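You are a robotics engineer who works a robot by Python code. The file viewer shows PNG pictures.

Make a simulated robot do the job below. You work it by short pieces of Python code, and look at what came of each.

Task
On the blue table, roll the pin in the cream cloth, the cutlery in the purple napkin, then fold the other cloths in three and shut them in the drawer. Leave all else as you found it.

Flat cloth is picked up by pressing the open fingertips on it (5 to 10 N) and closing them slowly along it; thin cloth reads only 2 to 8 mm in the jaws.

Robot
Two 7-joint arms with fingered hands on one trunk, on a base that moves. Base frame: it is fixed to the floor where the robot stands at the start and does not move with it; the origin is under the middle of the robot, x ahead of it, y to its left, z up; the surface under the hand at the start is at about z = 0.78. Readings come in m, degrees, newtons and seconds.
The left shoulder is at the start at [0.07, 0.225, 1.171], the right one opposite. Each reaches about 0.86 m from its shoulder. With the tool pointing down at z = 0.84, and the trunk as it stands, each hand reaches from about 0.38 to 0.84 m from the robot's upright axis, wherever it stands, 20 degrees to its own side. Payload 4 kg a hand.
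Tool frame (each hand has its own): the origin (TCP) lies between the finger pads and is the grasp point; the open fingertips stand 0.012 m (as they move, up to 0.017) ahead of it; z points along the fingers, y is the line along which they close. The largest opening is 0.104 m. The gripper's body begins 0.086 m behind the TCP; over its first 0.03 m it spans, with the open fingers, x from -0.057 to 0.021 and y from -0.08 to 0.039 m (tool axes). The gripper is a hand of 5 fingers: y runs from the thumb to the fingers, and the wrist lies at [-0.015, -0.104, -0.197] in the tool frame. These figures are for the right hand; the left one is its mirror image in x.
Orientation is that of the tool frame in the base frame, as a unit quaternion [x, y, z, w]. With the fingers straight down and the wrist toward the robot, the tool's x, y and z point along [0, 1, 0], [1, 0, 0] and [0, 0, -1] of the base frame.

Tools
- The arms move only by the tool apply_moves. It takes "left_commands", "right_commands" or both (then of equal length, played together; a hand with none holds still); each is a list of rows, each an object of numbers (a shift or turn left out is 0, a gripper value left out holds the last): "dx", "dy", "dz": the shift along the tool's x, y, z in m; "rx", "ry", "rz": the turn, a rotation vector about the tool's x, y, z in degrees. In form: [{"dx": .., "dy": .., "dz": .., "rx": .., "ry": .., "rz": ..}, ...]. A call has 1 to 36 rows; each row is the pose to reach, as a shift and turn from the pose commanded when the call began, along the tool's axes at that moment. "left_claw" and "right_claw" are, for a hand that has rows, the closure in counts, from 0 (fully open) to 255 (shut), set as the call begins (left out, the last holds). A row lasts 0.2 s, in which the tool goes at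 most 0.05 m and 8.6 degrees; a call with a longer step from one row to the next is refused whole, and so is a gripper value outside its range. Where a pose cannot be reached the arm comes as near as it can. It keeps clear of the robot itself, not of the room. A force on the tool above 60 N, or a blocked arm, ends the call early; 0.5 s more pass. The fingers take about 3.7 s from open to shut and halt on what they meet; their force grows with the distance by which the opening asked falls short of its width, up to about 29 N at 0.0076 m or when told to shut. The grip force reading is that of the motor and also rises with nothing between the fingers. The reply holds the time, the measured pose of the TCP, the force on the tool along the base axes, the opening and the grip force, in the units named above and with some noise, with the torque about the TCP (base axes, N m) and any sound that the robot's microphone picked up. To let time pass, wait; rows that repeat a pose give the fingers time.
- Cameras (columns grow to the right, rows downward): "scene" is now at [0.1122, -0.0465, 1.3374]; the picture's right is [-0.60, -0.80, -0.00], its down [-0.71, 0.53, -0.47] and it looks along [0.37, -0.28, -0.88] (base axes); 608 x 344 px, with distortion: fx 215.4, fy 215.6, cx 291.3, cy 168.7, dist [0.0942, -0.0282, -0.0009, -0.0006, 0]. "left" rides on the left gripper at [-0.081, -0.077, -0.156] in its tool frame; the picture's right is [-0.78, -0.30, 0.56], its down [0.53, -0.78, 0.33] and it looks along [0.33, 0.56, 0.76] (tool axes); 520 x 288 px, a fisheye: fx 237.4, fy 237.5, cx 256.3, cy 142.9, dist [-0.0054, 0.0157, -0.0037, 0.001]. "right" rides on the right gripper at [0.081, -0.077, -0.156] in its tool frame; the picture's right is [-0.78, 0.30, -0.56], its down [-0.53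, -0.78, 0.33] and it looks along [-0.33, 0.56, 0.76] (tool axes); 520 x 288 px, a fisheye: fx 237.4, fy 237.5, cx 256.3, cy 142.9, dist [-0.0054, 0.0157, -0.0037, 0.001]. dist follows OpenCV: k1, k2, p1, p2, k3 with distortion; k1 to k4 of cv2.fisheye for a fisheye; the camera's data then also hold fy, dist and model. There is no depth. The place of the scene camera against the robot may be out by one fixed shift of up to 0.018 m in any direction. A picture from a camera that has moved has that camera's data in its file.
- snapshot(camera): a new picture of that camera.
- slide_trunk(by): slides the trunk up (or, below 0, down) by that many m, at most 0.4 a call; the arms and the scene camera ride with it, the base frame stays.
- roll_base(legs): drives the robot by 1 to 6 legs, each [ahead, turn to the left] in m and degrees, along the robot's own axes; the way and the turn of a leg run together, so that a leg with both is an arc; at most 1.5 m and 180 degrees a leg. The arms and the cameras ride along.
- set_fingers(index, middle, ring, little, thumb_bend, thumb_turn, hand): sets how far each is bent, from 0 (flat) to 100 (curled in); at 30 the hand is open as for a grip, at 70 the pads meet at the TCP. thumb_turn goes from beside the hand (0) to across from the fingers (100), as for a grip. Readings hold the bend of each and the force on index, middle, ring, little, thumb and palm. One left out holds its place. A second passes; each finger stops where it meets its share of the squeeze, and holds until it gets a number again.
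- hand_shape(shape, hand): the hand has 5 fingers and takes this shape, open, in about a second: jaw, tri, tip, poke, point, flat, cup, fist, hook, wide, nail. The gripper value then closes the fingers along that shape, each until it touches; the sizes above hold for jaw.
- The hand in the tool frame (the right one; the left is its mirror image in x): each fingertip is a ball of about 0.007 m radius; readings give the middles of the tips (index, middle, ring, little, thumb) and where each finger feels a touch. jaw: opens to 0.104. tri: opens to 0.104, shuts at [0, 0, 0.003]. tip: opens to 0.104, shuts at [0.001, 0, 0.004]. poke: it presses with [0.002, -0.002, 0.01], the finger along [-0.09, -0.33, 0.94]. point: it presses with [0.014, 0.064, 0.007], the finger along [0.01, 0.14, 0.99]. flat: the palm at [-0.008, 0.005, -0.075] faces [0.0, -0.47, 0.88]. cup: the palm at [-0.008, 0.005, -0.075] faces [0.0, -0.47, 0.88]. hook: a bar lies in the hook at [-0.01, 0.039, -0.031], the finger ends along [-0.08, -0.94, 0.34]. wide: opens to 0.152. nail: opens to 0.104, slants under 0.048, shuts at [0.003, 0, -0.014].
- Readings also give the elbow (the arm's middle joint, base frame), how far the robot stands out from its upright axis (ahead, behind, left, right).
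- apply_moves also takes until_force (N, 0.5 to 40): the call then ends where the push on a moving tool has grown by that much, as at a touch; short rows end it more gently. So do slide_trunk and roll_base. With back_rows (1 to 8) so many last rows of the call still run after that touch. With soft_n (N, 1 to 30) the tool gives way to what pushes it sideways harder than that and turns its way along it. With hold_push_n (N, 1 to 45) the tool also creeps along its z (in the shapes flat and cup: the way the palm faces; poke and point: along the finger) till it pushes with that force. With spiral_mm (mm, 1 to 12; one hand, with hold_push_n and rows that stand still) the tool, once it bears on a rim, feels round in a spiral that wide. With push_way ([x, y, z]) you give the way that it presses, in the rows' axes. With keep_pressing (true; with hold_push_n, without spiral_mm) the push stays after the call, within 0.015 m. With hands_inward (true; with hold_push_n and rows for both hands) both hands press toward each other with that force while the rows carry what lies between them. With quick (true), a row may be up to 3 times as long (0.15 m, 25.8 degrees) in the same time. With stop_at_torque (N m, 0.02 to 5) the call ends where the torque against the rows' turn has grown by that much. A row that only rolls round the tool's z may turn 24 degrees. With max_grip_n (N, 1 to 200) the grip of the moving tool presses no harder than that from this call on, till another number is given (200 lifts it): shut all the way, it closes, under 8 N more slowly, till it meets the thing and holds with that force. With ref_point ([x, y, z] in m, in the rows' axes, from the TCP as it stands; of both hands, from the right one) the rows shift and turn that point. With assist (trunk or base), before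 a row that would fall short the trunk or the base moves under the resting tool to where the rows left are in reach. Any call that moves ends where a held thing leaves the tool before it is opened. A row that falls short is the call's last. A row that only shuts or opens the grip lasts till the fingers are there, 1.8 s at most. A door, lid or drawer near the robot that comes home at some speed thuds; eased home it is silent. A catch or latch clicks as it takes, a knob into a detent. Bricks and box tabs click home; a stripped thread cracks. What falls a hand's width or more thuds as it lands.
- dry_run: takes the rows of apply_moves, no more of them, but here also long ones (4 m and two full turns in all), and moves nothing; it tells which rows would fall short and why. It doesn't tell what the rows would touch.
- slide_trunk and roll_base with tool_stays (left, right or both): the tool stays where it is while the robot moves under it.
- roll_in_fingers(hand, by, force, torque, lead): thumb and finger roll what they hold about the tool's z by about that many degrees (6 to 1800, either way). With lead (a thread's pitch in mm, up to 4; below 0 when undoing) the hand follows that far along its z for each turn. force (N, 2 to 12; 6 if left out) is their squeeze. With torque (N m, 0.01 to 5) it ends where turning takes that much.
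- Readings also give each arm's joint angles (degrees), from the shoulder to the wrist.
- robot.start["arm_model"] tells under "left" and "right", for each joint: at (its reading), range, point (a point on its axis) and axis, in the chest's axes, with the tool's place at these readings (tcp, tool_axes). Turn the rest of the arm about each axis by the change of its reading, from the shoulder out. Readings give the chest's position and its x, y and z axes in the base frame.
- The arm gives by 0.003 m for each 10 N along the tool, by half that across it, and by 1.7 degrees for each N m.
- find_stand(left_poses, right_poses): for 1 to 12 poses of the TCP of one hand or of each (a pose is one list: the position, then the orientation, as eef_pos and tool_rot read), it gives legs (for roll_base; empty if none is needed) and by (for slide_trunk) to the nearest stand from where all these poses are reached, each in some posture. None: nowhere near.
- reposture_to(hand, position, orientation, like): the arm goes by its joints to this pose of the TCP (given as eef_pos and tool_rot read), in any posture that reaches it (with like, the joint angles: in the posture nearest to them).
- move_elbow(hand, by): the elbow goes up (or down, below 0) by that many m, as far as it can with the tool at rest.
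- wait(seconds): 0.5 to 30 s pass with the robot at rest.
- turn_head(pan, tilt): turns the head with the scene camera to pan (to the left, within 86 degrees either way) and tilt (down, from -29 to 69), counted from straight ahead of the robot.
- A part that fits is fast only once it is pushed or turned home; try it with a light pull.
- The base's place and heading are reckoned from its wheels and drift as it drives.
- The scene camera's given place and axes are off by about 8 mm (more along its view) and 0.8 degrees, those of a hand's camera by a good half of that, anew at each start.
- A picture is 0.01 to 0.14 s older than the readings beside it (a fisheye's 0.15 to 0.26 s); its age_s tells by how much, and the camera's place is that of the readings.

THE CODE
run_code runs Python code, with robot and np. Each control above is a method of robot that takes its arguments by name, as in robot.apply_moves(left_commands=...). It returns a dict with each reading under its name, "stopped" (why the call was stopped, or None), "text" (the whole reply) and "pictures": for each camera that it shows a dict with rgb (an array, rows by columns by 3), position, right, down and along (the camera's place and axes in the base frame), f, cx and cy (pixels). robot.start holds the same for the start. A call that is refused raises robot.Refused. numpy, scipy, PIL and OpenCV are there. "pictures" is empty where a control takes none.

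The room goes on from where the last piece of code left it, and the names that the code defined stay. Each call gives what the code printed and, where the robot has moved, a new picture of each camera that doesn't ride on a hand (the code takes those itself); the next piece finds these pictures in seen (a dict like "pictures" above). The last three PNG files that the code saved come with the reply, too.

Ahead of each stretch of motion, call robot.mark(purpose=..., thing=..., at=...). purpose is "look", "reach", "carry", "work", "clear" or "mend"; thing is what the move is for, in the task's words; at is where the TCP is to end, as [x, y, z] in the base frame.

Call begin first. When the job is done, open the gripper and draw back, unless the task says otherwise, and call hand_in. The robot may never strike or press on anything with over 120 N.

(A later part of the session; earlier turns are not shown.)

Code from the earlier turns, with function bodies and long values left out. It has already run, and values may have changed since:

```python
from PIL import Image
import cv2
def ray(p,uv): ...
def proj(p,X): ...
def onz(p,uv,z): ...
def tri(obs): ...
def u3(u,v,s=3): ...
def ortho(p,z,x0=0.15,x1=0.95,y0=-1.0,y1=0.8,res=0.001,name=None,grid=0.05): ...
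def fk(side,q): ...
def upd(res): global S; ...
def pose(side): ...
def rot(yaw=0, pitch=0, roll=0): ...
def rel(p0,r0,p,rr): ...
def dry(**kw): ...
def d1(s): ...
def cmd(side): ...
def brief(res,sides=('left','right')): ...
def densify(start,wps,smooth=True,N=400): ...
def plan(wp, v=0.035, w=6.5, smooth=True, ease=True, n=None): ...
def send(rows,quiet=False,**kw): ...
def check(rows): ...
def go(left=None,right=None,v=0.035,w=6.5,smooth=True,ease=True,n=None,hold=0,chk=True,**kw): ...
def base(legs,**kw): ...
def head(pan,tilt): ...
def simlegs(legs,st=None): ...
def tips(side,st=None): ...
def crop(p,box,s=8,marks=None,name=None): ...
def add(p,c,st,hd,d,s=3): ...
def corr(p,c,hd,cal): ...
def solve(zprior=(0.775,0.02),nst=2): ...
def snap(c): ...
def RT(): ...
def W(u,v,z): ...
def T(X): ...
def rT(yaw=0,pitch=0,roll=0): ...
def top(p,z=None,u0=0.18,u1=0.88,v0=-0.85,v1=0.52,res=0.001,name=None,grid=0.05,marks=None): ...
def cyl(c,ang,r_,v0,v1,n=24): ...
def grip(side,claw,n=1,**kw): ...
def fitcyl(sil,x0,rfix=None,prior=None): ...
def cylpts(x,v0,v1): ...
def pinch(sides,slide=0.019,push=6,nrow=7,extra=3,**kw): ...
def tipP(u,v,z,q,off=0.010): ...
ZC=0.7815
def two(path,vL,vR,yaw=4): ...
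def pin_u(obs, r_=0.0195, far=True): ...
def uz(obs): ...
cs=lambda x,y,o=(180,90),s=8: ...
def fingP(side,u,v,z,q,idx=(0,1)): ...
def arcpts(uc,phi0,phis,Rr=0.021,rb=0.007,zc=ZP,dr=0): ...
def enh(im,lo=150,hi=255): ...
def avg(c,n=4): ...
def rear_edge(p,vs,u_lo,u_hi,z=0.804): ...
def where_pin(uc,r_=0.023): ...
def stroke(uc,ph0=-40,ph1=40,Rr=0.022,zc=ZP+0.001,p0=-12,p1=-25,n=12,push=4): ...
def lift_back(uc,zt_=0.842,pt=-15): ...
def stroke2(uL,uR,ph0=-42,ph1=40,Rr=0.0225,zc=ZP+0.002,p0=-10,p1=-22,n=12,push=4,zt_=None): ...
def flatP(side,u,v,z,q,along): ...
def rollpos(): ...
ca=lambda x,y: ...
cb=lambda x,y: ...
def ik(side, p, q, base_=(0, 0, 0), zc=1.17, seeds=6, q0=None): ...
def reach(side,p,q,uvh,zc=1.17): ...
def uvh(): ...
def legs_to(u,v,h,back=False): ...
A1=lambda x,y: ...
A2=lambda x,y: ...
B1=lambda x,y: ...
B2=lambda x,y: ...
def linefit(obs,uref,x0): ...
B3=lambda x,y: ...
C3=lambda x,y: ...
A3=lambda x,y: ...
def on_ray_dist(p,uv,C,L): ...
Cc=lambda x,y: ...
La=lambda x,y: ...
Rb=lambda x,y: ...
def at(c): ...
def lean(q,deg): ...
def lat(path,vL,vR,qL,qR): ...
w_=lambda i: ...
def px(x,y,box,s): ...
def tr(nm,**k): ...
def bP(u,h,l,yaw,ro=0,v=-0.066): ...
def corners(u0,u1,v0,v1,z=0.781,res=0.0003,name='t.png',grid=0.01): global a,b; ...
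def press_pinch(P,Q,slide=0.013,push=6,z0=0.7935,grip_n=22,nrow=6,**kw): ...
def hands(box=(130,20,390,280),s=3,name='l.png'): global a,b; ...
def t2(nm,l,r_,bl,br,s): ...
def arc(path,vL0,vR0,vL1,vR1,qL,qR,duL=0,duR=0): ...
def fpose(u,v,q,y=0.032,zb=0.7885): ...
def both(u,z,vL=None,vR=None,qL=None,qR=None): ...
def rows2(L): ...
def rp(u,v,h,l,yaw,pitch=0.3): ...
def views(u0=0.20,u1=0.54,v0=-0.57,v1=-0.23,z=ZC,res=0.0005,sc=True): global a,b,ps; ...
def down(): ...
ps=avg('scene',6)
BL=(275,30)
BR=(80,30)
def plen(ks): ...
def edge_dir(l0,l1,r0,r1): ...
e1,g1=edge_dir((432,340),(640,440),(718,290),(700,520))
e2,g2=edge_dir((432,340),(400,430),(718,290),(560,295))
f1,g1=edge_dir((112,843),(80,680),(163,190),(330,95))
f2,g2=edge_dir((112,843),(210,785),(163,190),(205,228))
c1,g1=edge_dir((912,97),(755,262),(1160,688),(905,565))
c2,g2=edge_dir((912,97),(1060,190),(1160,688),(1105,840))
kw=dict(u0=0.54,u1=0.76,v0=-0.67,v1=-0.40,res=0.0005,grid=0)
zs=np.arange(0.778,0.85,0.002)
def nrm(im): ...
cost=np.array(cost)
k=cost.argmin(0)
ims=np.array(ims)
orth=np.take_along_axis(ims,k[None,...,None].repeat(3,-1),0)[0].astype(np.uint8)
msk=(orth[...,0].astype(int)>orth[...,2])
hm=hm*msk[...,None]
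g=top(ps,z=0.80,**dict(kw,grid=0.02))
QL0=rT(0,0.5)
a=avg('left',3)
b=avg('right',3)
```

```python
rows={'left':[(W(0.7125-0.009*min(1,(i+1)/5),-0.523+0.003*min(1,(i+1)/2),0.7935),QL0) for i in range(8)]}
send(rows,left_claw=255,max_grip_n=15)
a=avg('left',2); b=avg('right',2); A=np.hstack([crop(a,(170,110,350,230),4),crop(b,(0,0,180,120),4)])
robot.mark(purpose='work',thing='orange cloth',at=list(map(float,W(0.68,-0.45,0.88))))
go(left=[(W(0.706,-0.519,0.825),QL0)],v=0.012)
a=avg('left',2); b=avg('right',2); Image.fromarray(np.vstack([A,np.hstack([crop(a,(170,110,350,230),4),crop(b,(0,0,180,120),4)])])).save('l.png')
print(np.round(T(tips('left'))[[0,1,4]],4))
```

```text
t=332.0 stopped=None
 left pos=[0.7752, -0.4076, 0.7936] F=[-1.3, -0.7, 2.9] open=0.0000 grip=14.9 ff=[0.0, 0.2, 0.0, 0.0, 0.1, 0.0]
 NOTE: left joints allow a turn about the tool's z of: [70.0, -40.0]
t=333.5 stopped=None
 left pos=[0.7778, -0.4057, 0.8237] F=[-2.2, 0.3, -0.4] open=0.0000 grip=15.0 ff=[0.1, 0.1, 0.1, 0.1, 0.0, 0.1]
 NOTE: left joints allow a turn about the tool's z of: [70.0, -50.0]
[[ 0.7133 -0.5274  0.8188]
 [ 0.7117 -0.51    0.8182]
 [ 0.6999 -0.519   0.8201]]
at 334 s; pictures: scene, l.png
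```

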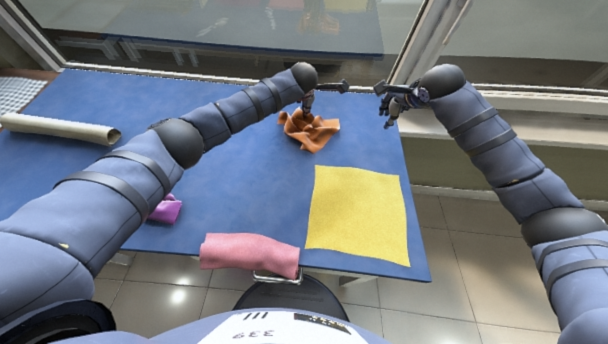

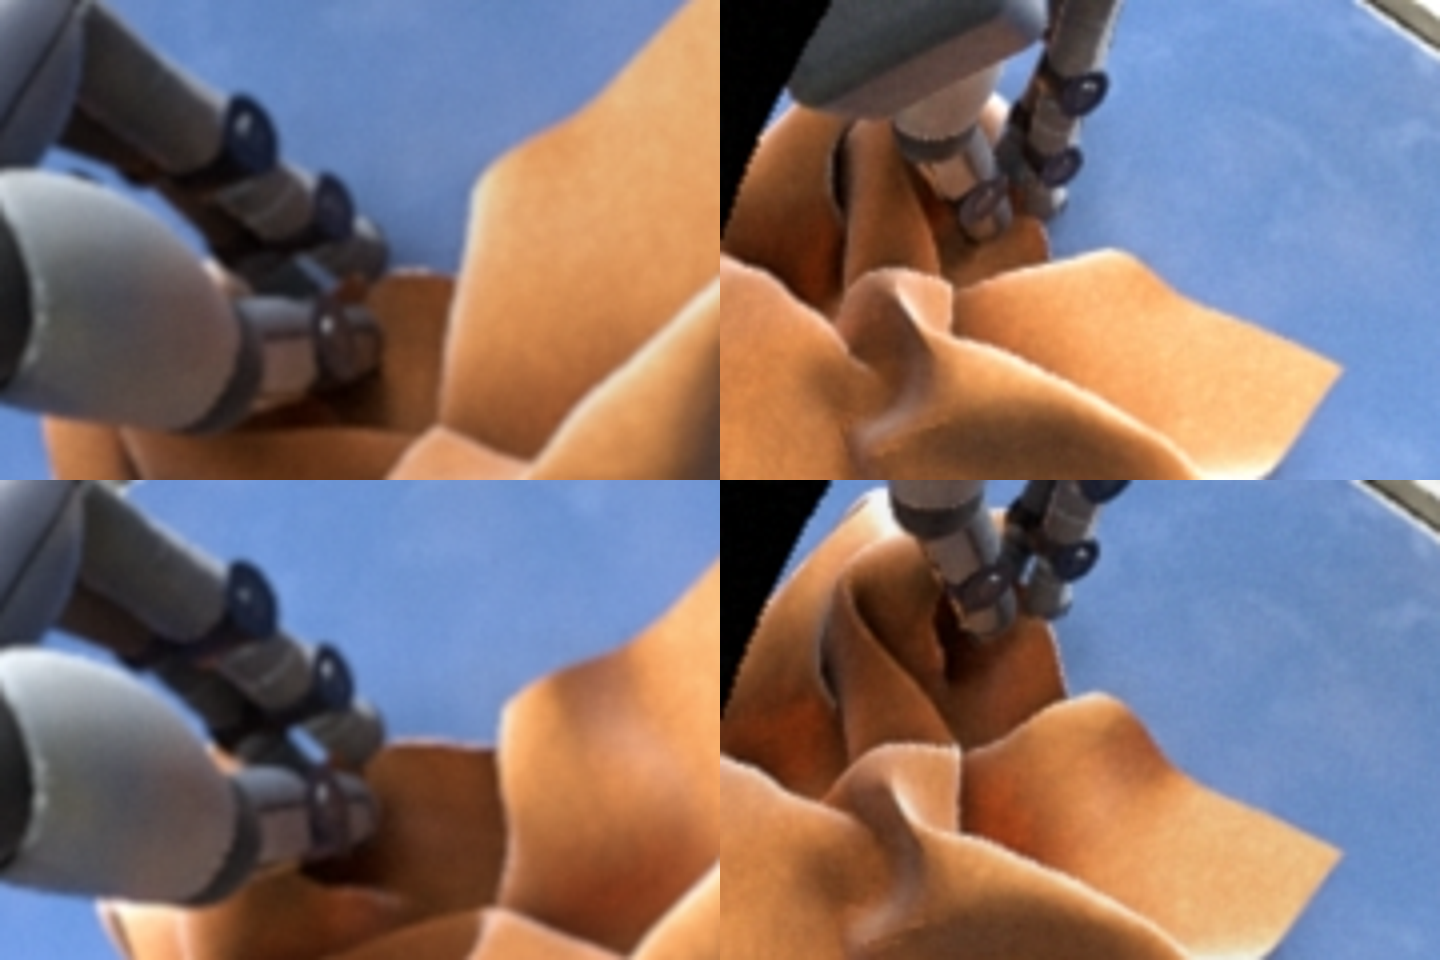

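```python
go(left=[(W(0.708,-0.495,0.865),lean(QL0,-3)),(W(0.705,-0.45,0.905),lean(QL0,-8))],v=0.016)
a=avg('left',3); b=avg('right',4); ps=avg('scene',4)
crop(a,(130,0,520,288),3,None,'l.png'); crop(b,(0,0,330,260),4,None,'r.png'); crop(ps,(250,70,400,180),7,None,'s.png');
```

```text
t=337.6 stopped=None
 left pos=[0.7662, -0.338, 0.9035] F=[-1.6, -0.2, -0.7] open=0.0000 grip=15.6 ff=[0.1, 0.0, 0.1, 0.0, 0.0, 0.1]
 NOTE: left joints allow a turn about the tool's z of: [100.0, -90.0]
at 338 s; pictures: scene, l.png, r.png, s.png
```

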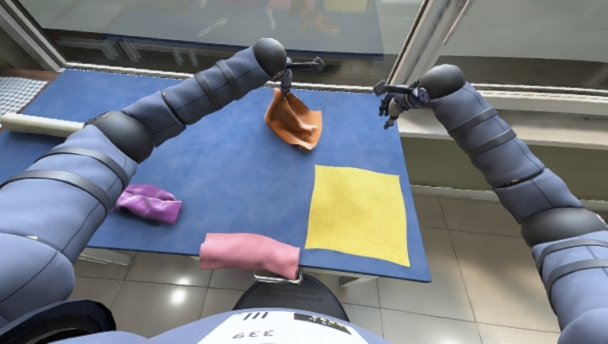

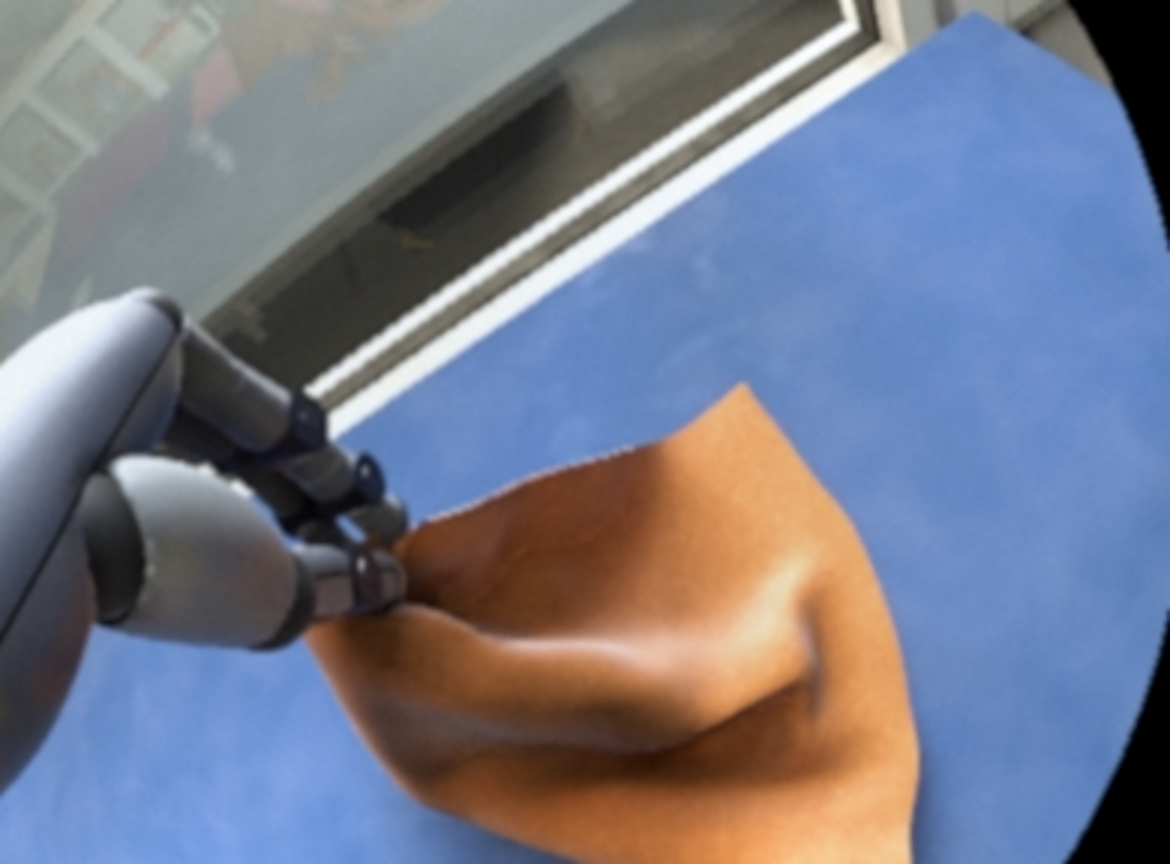

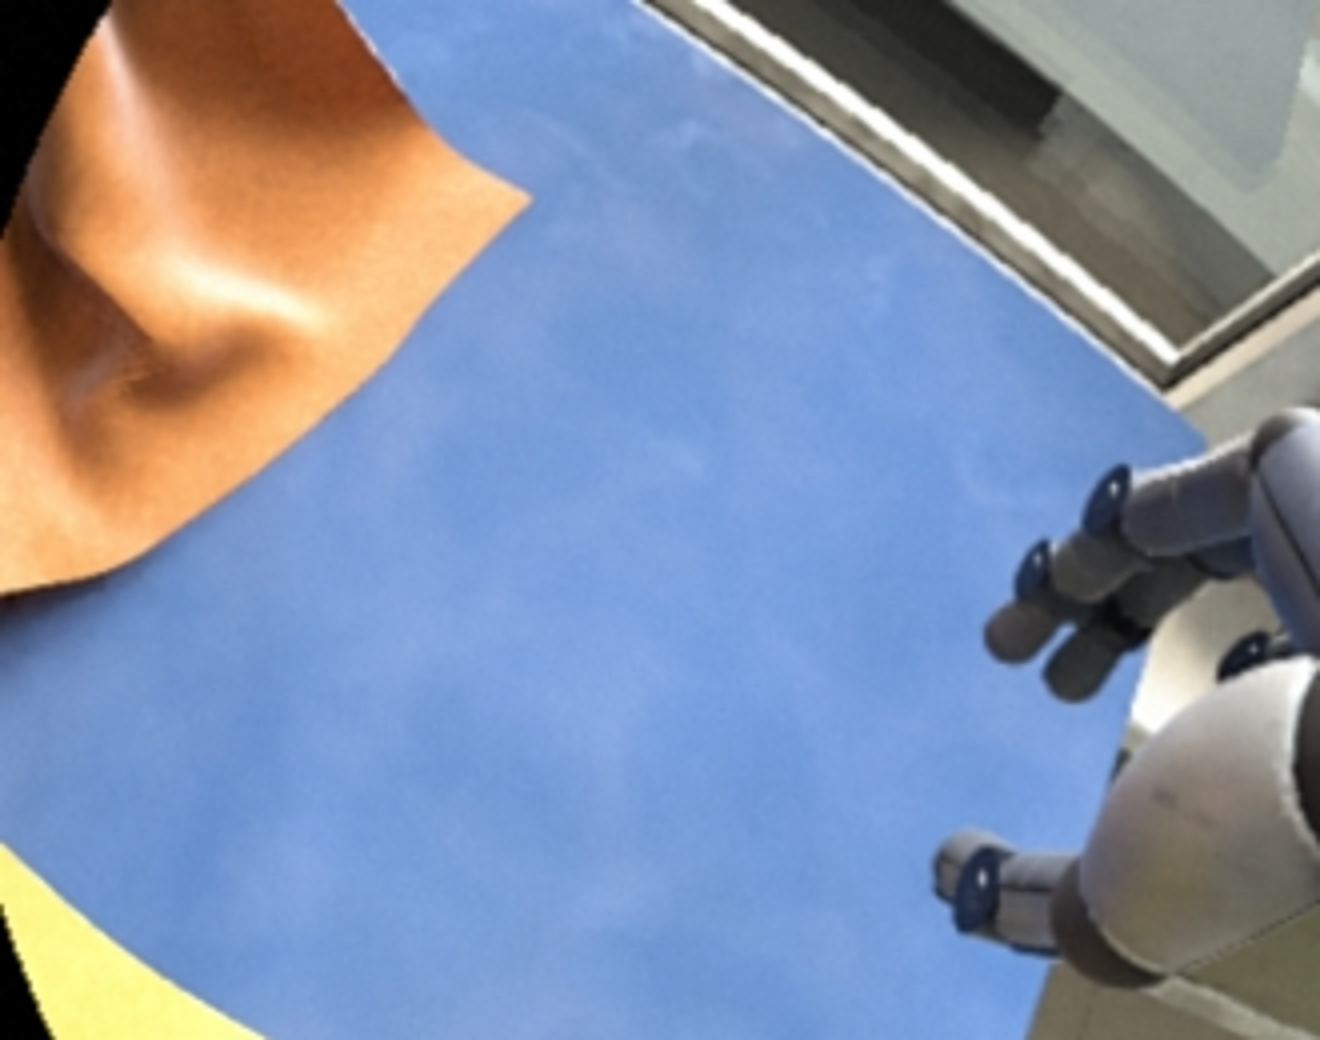

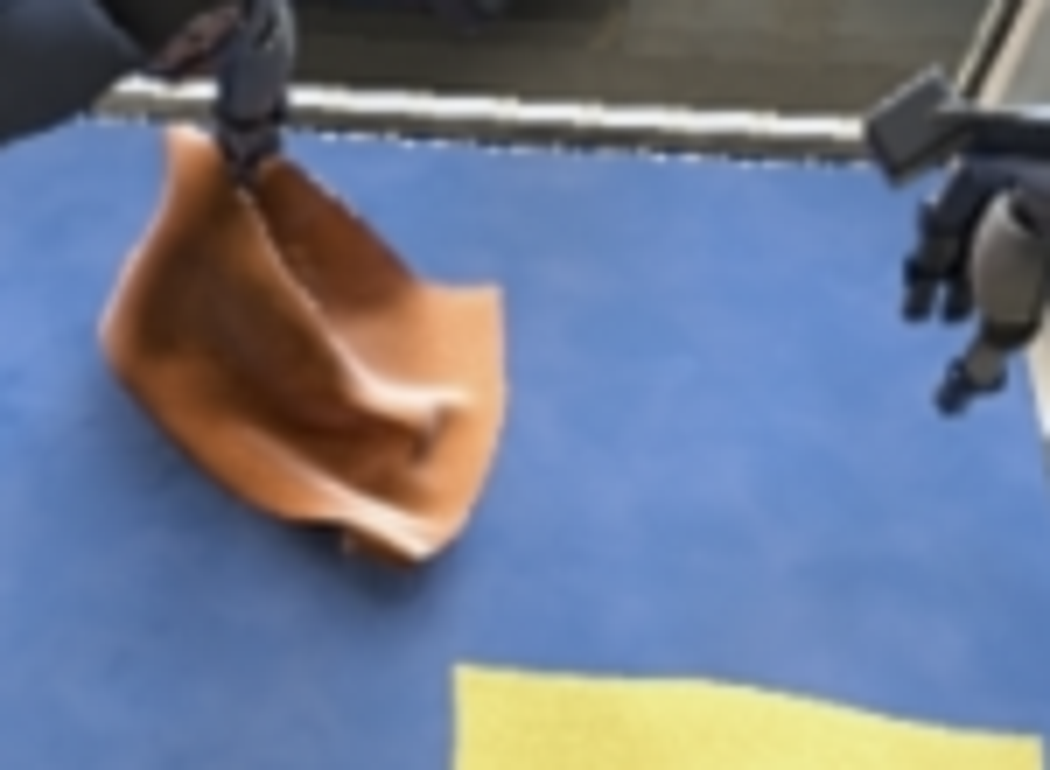

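```python
BL=(130,0);BR=(0,0);BS=(250,70); SL,SR,SS=3,4,7; pl,pr=a,b
C_=tr('C',l=(743,383),r=(533,198),s=(499,287))
K_=tr('bend',l=(665,440),r=(440,140),s=(420,283))
E_=tr('E',l=(850,520),r=(385,365),s=(508,385))
M_=tr('M',l=(920,755),r=(115,568),s=(460,530))
P_=np.mean(T(tips('left'))[[0,1,4]],0); print(P_,np.linalg.norm(P_-K_),np.linalg.norm(K_-C_))
top(ps,ZC,0.52,0.80,-0.66,-0.36,0.0004,'s.png',0.02);
```

```text
C [ 0.7638 -0.5768  0.7774] [0.001  0.0007 0.0011]
bend [ 0.7631 -0.5351  0.7761] [0.0007 0.0011 0.0018]
E [ 0.6851 -0.5814  0.7844] [0.001  0.0033 0.0029]
M [ 0.597  -0.5601  0.7838] [0.003  0.0026 0.0006]
[ 0.7077 -0.4501  0.899 ] 0.15934866763801925 0.04172791285582196
at 338 s; pictures: s.png
```

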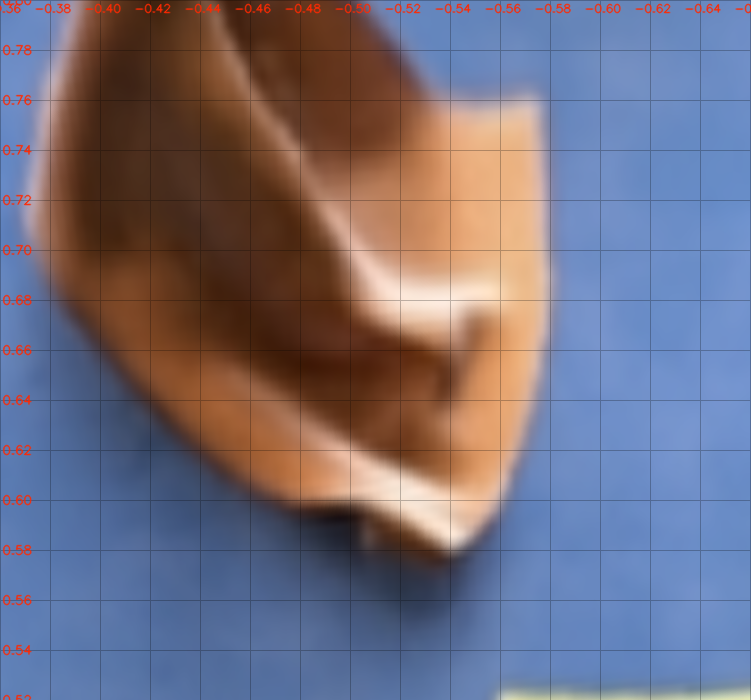

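```python
QR1=rT(15,0.3); PR=np.array([0.719,-0.561])
robot.mark(purpose='reach',thing='orange cloth',at=list(map(float,W(*PR,0.793))))
QL1=lean(rT(-35,0),-5)
go(left=[(W(0.708,-0.44,0.902),lean(rT(-25,0),-6)),(W(0.71,-0.43,0.90),QL1)],right=[(W(0.70,-0.63,0.85),rT(10,0)),(W(*PR,0.812),QR1)],v=0.025,w=5,right_claw=132)
a=avg('left',3); b=avg('right',3)
mk=[T(tips('right'))[i] for i in(0,1,4)]; print(np.round(mk,4))
kw=dict(u0=0.62,u1=0.80,v0=-0.63,v1=-0.45,res=0.0003,grid=0.01,z=ZC,marks=mk)
Image.fromarray(np.hstack([top(a,**kw),top(b,**kw)])).save('t.png'); crop(b,(0,0,520,288),2,None,'r.png');
```

```text
t=340.8 stopped=None
 left pos=[0.7684, -0.3185, 0.8993] F=[-1.8, -1.4, 1.7] open=0.0000 grip=15.2 ff=[0.0, 0.1, 0.0, 0.1, 0.0, 0.0]
 right pos=[0.797, -0.4454, 0.8106] F=[0.0, -1.3, 1.5] open=0.0488 grip=0.0 ff=[0.1, 0.0, 0.0, 0.0, 0.0, 0.0]
 NOTE: left joints allow a turn about the tool's z of: [60.0, -120.0] | right joints allow a turn about the tool's z of: [70.0, -50.0]
[[ 0.749  -0.5438  0.8061]
 [ 0.7536 -0.5609  0.8073]
 [ 0.6881 -0.5698  0.8076]]
at 341 s; pictures: scene, t.png, r.png
```

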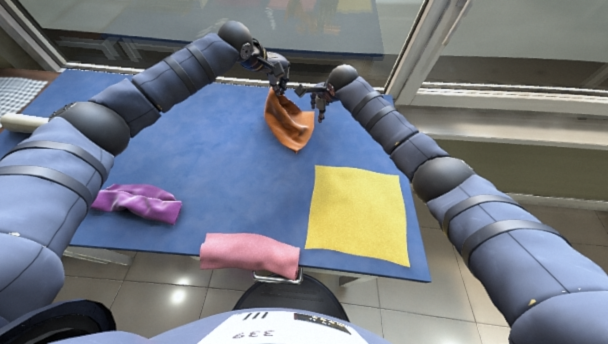

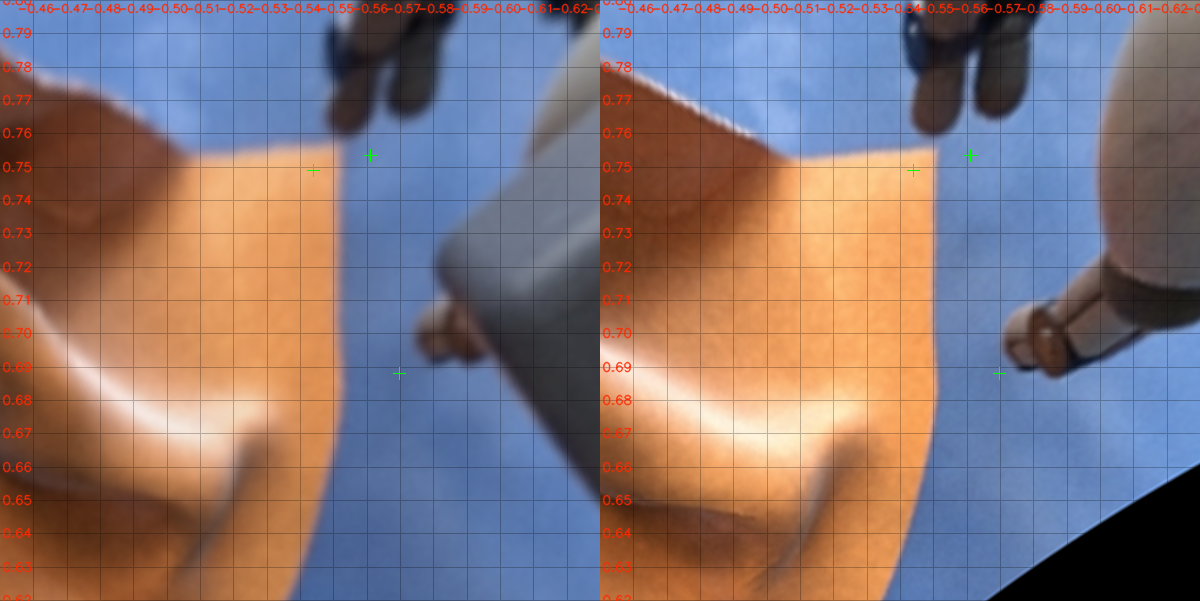

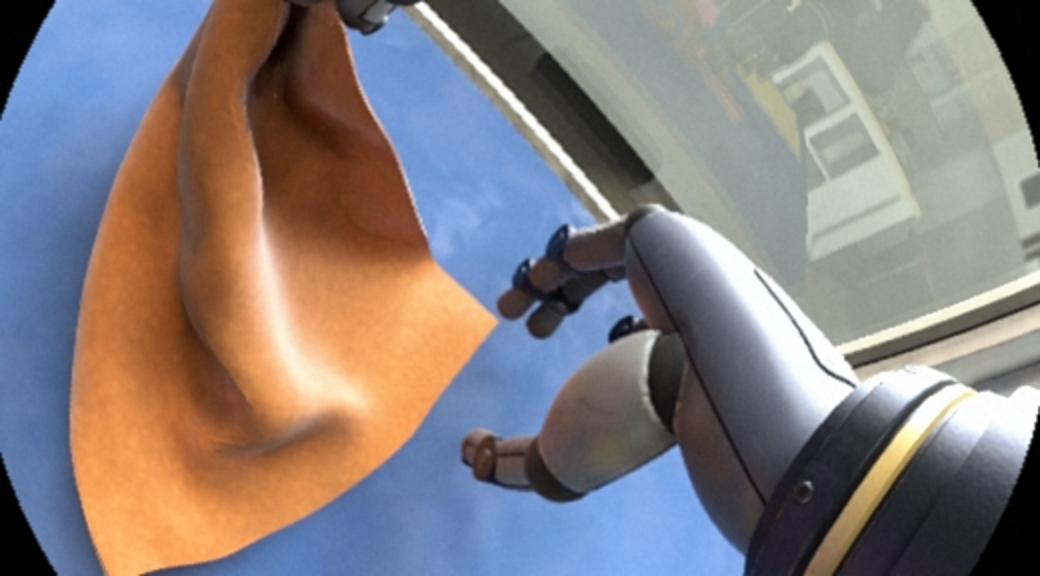

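```python
QR1=rT(12,0.3); PR=np.array([0.7155,-0.5325])
go(right=[(W(*PR,0.806),QR1)],v=0.015,quiet=True)
press_pinch(dict(right=PR),dict(right=QR1),push=8,slide=0.0,nrow=6,grip_n=15)
print(np.round(T(tips('right'))[[0,1,4]],4))
p,q=cmd('right')
robot.mark(purpose='work',thing='orange cloth',at=list(map(float,W(0.66,-0.56,1.0))))
go(right=[(p+W(0,-0.003,0.025),q)],v=0.01)
a=avg('left',2); b=avg('right',2)
Image.fromarray(np.hstack([crop(a,(130,40,430,288),3),crop(b,(60,40,360,288),3)])).save('l.png')
```

```text
t=344.3 stopped=None
 right pos=[0.7893, -0.4174, 0.7925] F=[-0.1, -1.2, 8.6] open=0.0497 grip=0.1 ff=[0.0, 0.1, 0.0, 0.0, 0.0, 0.0]
 NOTE: right joints allow a turn about the tool's z of: [50.0, -50.0]
t=348.3 stopped=None
 right pos=[0.7889, -0.4169, 0.7925] F=[-0.8, -0.7, 7.5] open=0.0000 grip=15.0 ff=[0.0, 0.0, 0.0, 0.1, 0.0, 0.0]
 NOTE: right joints allow a turn about the tool's z of: [50.0, -50.0]
[[ 0.7175 -0.5249  0.788 ]
 [ 0.7216 -0.5394  0.7899]
 [ 0.7059 -0.5337  0.7896]]
t=349.6 stopped=None
 right pos=[0.789, -0.4208, 0.8121] F=[-0.1, -1.0, -0.7] open=0.0000 grip=14.9 ff=[0.0, 0.0, 0.0, 0.1, 0.0, 0.0]
 NOTE: right joints allow a turn about the tool's z of: [60.0, -50.0]
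at 350 s; pictures: scene, l.png
```

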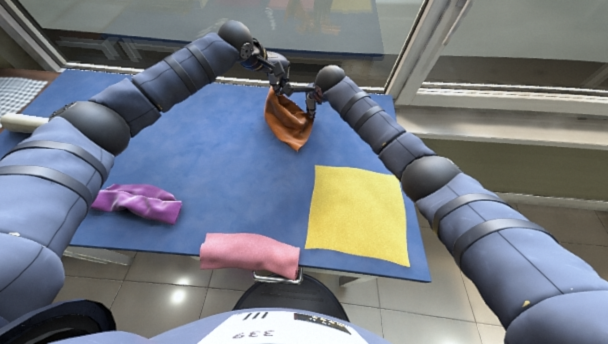

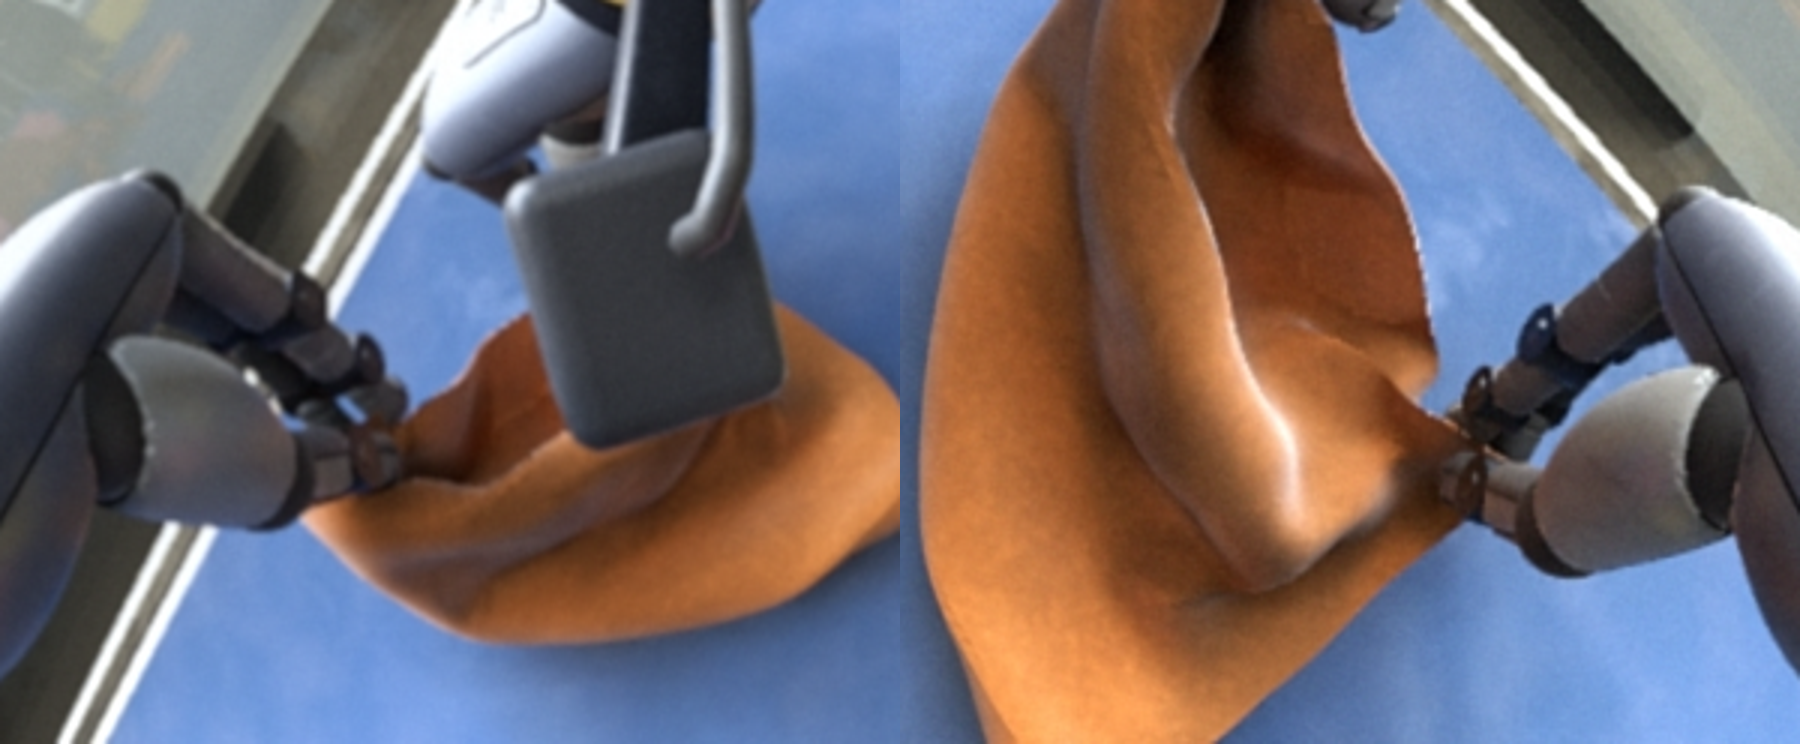

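```python
QLh=lambda l: rp(0,0,0,l,-18)[1]; QRh=lambda l: rp(0,0,0,l,14)[1]
go(left=[(W(0.70,-0.415,0.93),lean(rT(-28,0),-8)),(W(0.675,-0.39,0.99),QLh(-14)),(W(0.64,-0.38,1.07),QLh(-20))],
   right=[(W(0.70,-0.575,0.88),QRh(-6)),(W(0.675,-0.57,0.98),QRh(-14)),(W(0.64,-0.565,1.07),QRh(-20))],v=0.022,w=4)
a=avg('left',2); b=avg('right',2); ps=avg('scene',3)
Image.fromarray(np.hstack([crop(a,(130,0,520,288),2),crop(b,(0,0,390,288),2)])).save('l.png'); crop(ps,(210,20,380,160),6,None,'s.png');
```

```text
t=354.0 stopped=None
 left pos=[0.6915, -0.2804, 1.0697] F=[0.4, -4.1, 0.5] open=0.0000 grip=14.7 ff=[0.0, 0.0, 0.0, 0.0, 0.0, 0.1]
 right pos=[0.7189, -0.4621, 1.0671] F=[0.2, 3.6, -2.1] open=0.0000 grip=15.2 ff=[0.0, 0.1, 0.0, 0.0, 0.0, 0.1]
 NOTE: left joints allow a turn about the tool's z of: [190.0, -140.0] | right joints allow a turn about the tool's z of: [50.0, -200.0]
at 354 s; pictures: scene, l.png, s.png
```

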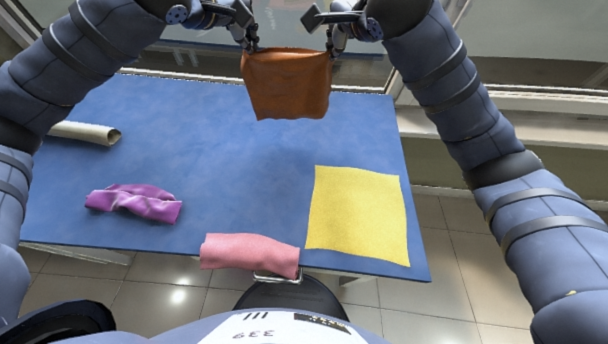

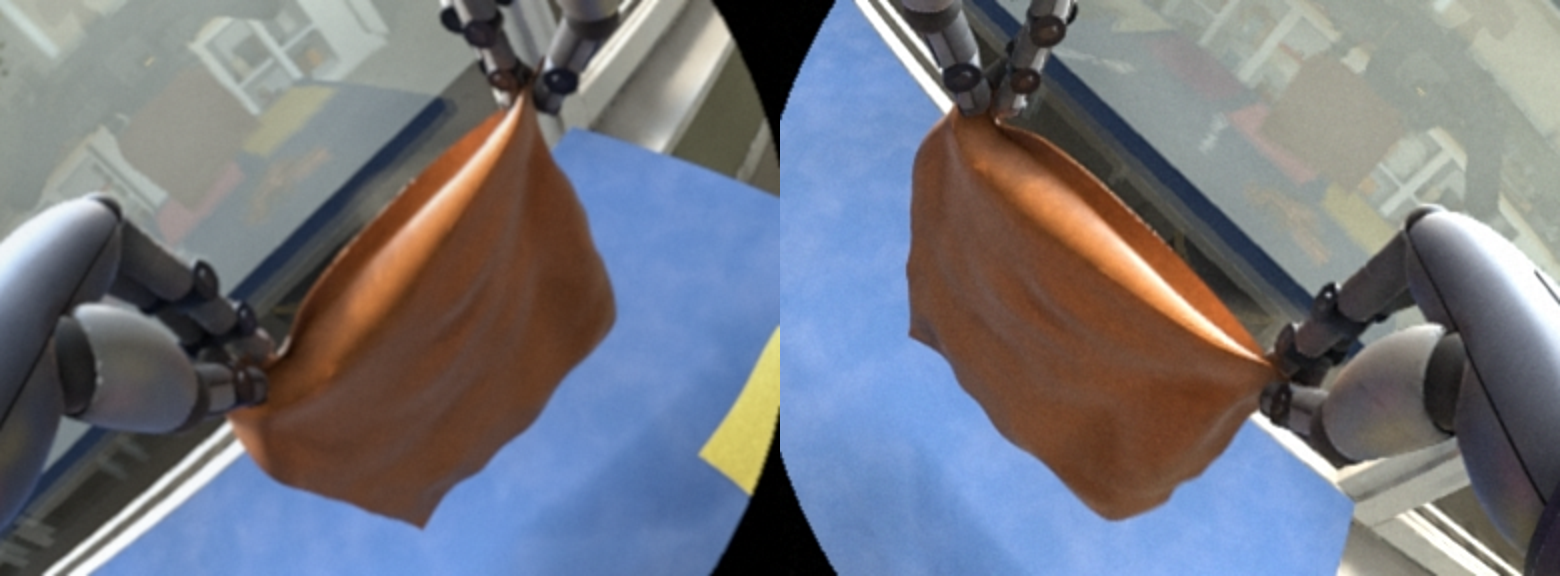

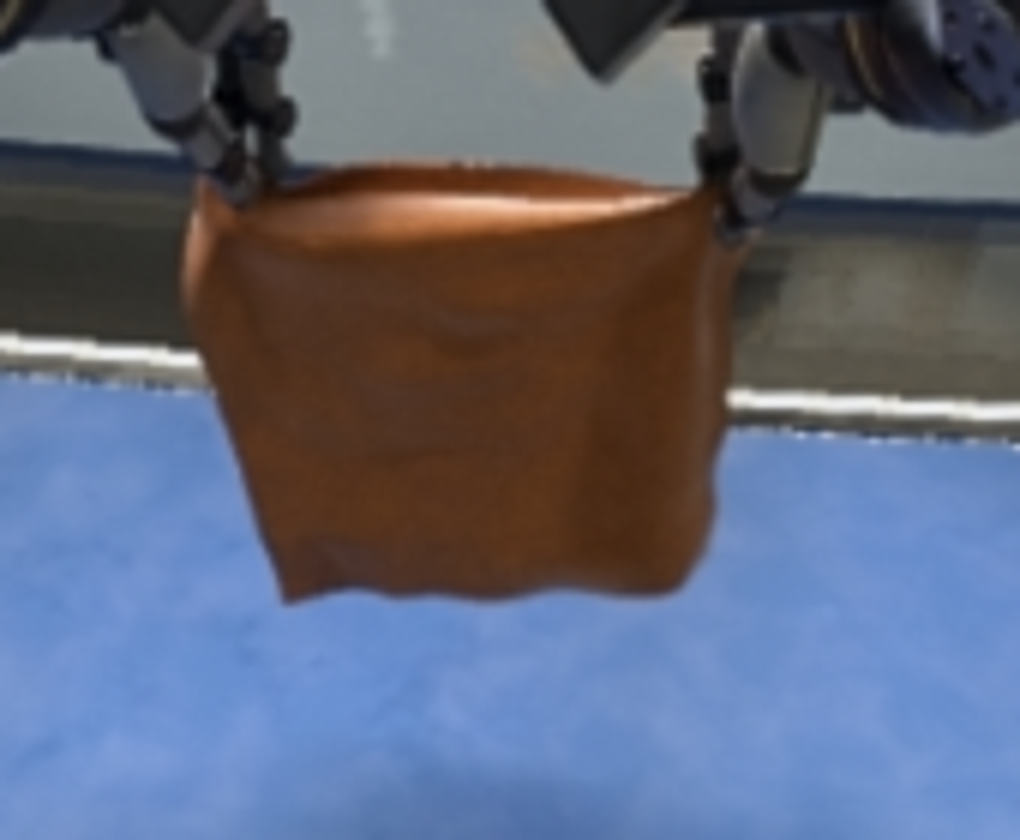

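```python
pl,pr=a,b; BL=(130,0);BR=(0,0);BS=(210,20); SL,SR,SS=2,2,6
tr('bottom-left',l=(425,527),r=(910-780,335),s=(286,602))
tr('bottom-right',l=(613,315),r=(1112-780,518),s=(685,585))
tr('left shoulder',l=(270,478),r=(915-780,160),s=(185,280))
tr('top mid',l=(410,182),r=(1100-780,182),s=(470,163))
print(np.round(T(tips('left'))[[0,1,4]],4),np.round(T(tips('right'))[[0,1,4]],4))
a=avg('left',5); b=avg('right',5); ps=avg('scene',6)
g=lambda im:(255*(im/255.0)**0.6).astype(np.uint8)
Image.fromarray(g(crop(a,(225,20,455,280),4))).save('l.png'); Image.fromarray(g(crop(b,(50,30,280,275),4))).save('r.png'); Image.fromarray(g(crop(ps,(230,35,345,130),9))).save('s.png')
```

```text
bottom-left [ 0.6292 -0.371   0.8492] [0.0013 0.001  0.0014]
bottom-right [ 0.621  -0.5703  0.8859] [0.0012 0.0022 0.0033]
left shoulder [ 0.6275 -0.3557  1.0192] [0.0027 0.0085 0.0073]
top mid [ 0.6084 -0.4709  1.0967] [0.003  0.0028 0.0053]
[[ 0.6452 -0.3923  1.0671]
 [ 0.6485 -0.3754  1.0666]
 [ 0.6354 -0.3802  1.0638]] [[ 0.6426 -0.5587  1.0635]
 [ 0.6471 -0.574   1.065 ]
 [ 0.6315 -0.5677  1.0607]]
at 355 s; pictures: l.png, r.png, s.png
```

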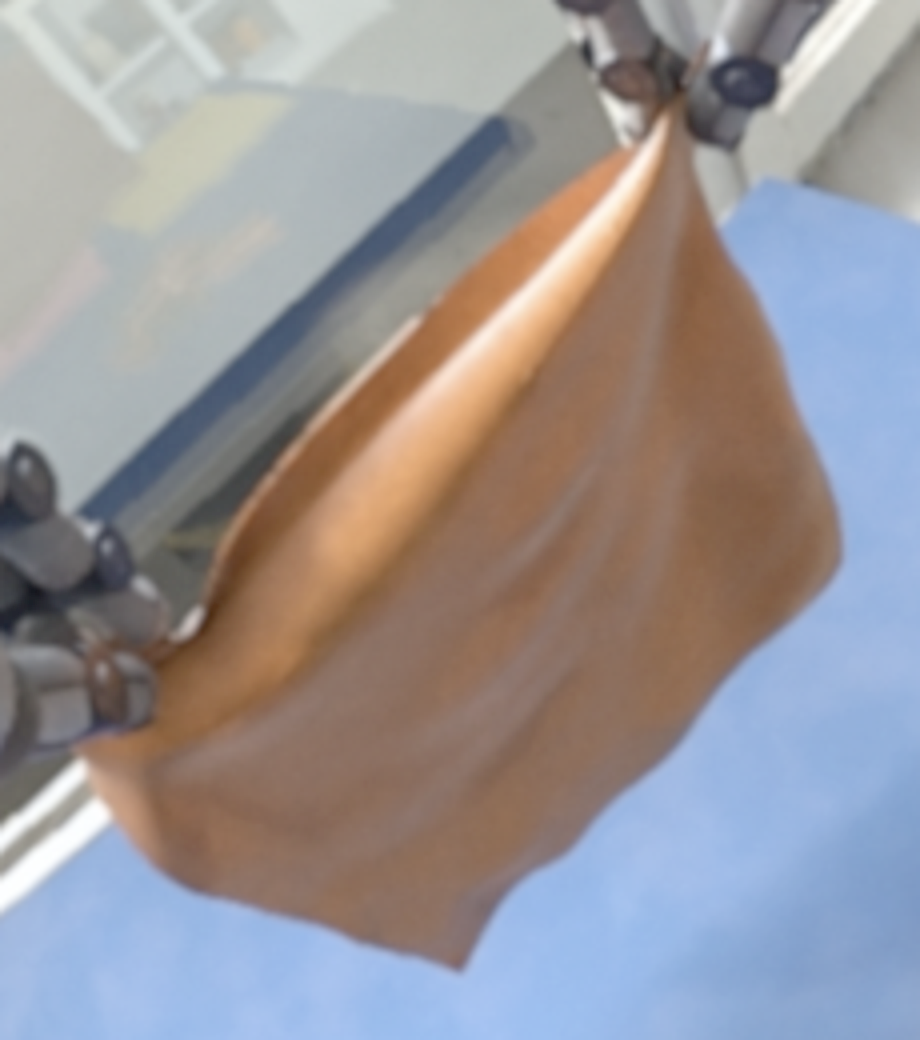

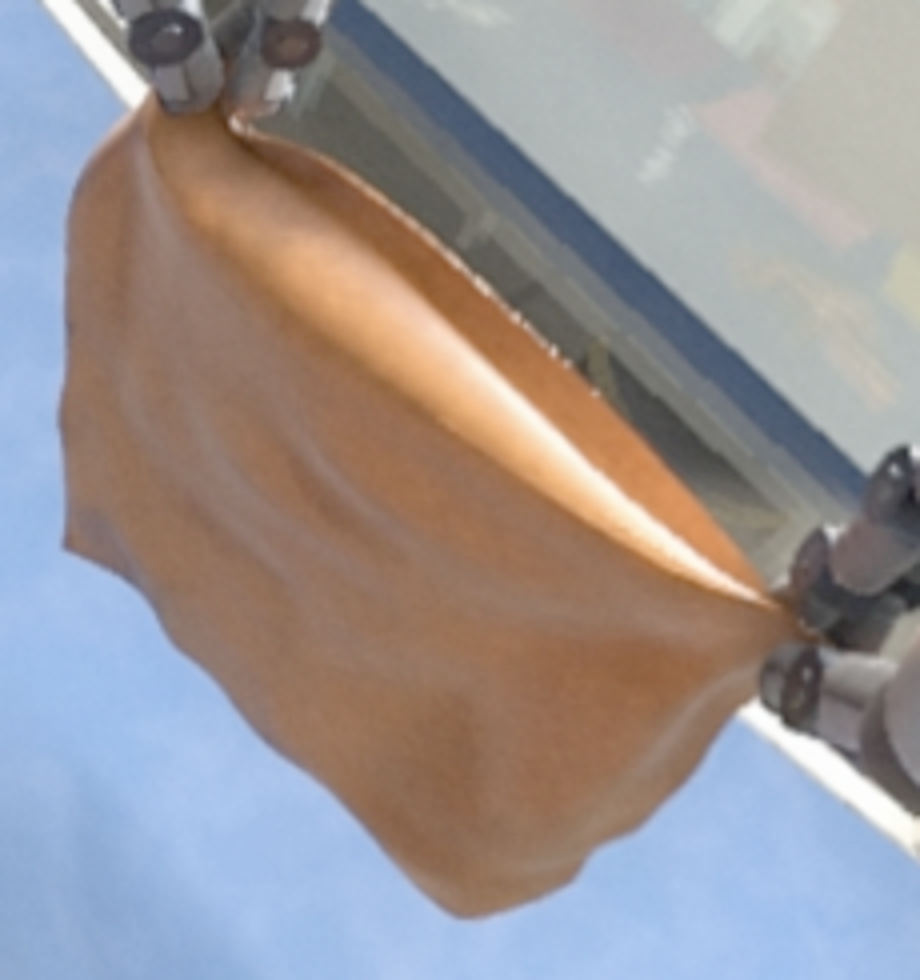

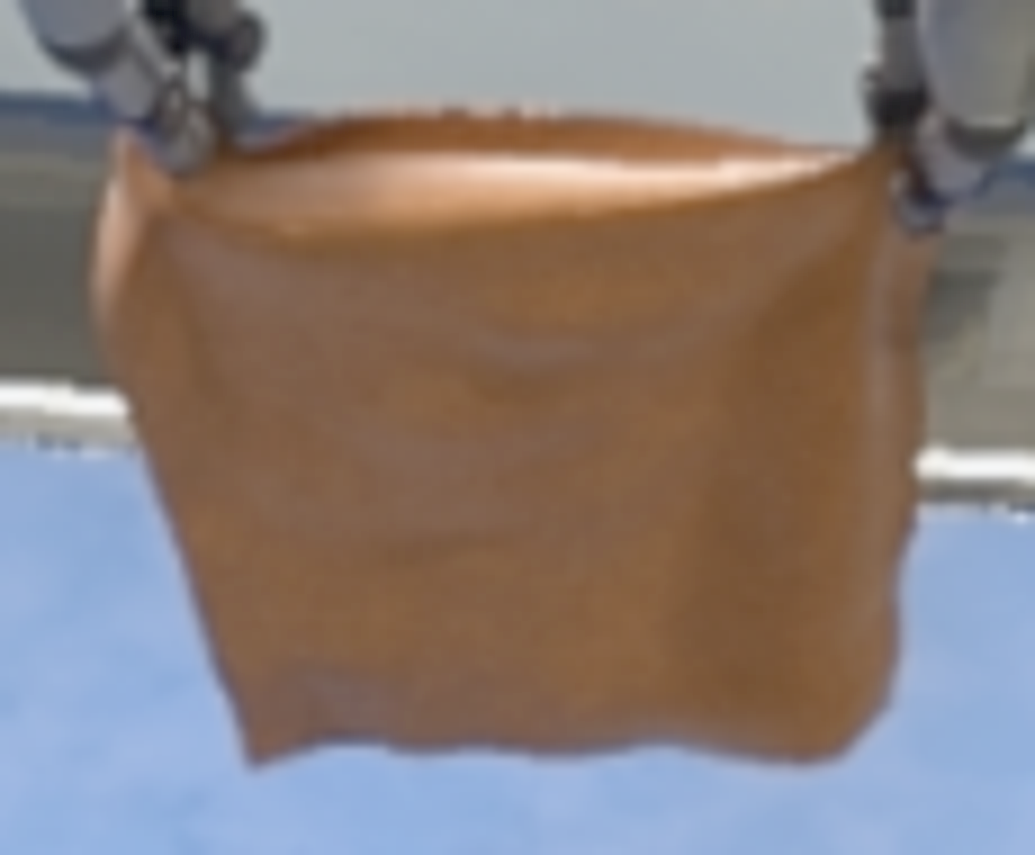

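```python
robot.mark(purpose='carry',thing='orange cloth',at=list(map(float,W(0.53,-0.48,0.80))))
base([[-0.14,0]]); print(uvh(),T(pose('left')[0]),T(pose('right')[0]))
def op(u,vc,h,l,du,dh): return (rp(u,vc+0.090,h,l,-18),rp(u+du,vc-0.090,h+dh,l,14))
seq=[op(0.42,-0.44,0.265,-14,0,-0.015),op(0.345,-0.418,0.232,-8,0,-0.032)]
go(left=[x[0] for x in seq],right=[x[1] for x in seq],v=0.02,w=4)
a=avg('left',2); b=avg('right',2); ps=avg('scene',3)
Image.fromarray(np.hstack([crop(a,(130,0,520,288),2),crop(b,(0,0,390,288),2)])).save('l.png')
```

```text
t=357.3 stopped=None
 left pos=[0.5538, -0.3012, 1.0697] F=[0.2, -3.8, 1.7] open=0.0000 grip=14.6 ff=[0.1, 0.0, 0.0, 0.0, 0.1, 0.0]
 right pos=[0.5811, -0.4829, 1.067] F=[0.1, 3.6, -0.5] open=0.0000 grip=14.6 ff=[0.0, 0.0, 0.1, 0.0, 0.0, 0.1]
[-0.0443, -0.5284, 8.6]
[-0.1237 -0.5156 -0.1   ] [ 0.5019 -0.3815  1.0697] [ 0.5014 -0.5652  1.067 ]
t=360.0 stopped=None
 left pos=[0.3898, -0.273, 1.0181] F=[0.9, -2.1, 0.0] open=0.0000 grip=14.8 ff=[0.1, 0.0, 0.1, 0.0, 0.1, 0.1]
 right pos=[0.4168, -0.4494, 0.9861] F=[0.4, 1.5, 0.5] open=0.0000 grip=14.9 ff=[0.0, 0.0, 0.0, 0.1, 0.0, 0.0]
 NOTE: left joints allow a turn about the tool's z of: [220.0, -110.0] | right joints allow a turn about the tool's z of: [10.0, -240.0]
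at 360 s; pictures: scene, l.png
```

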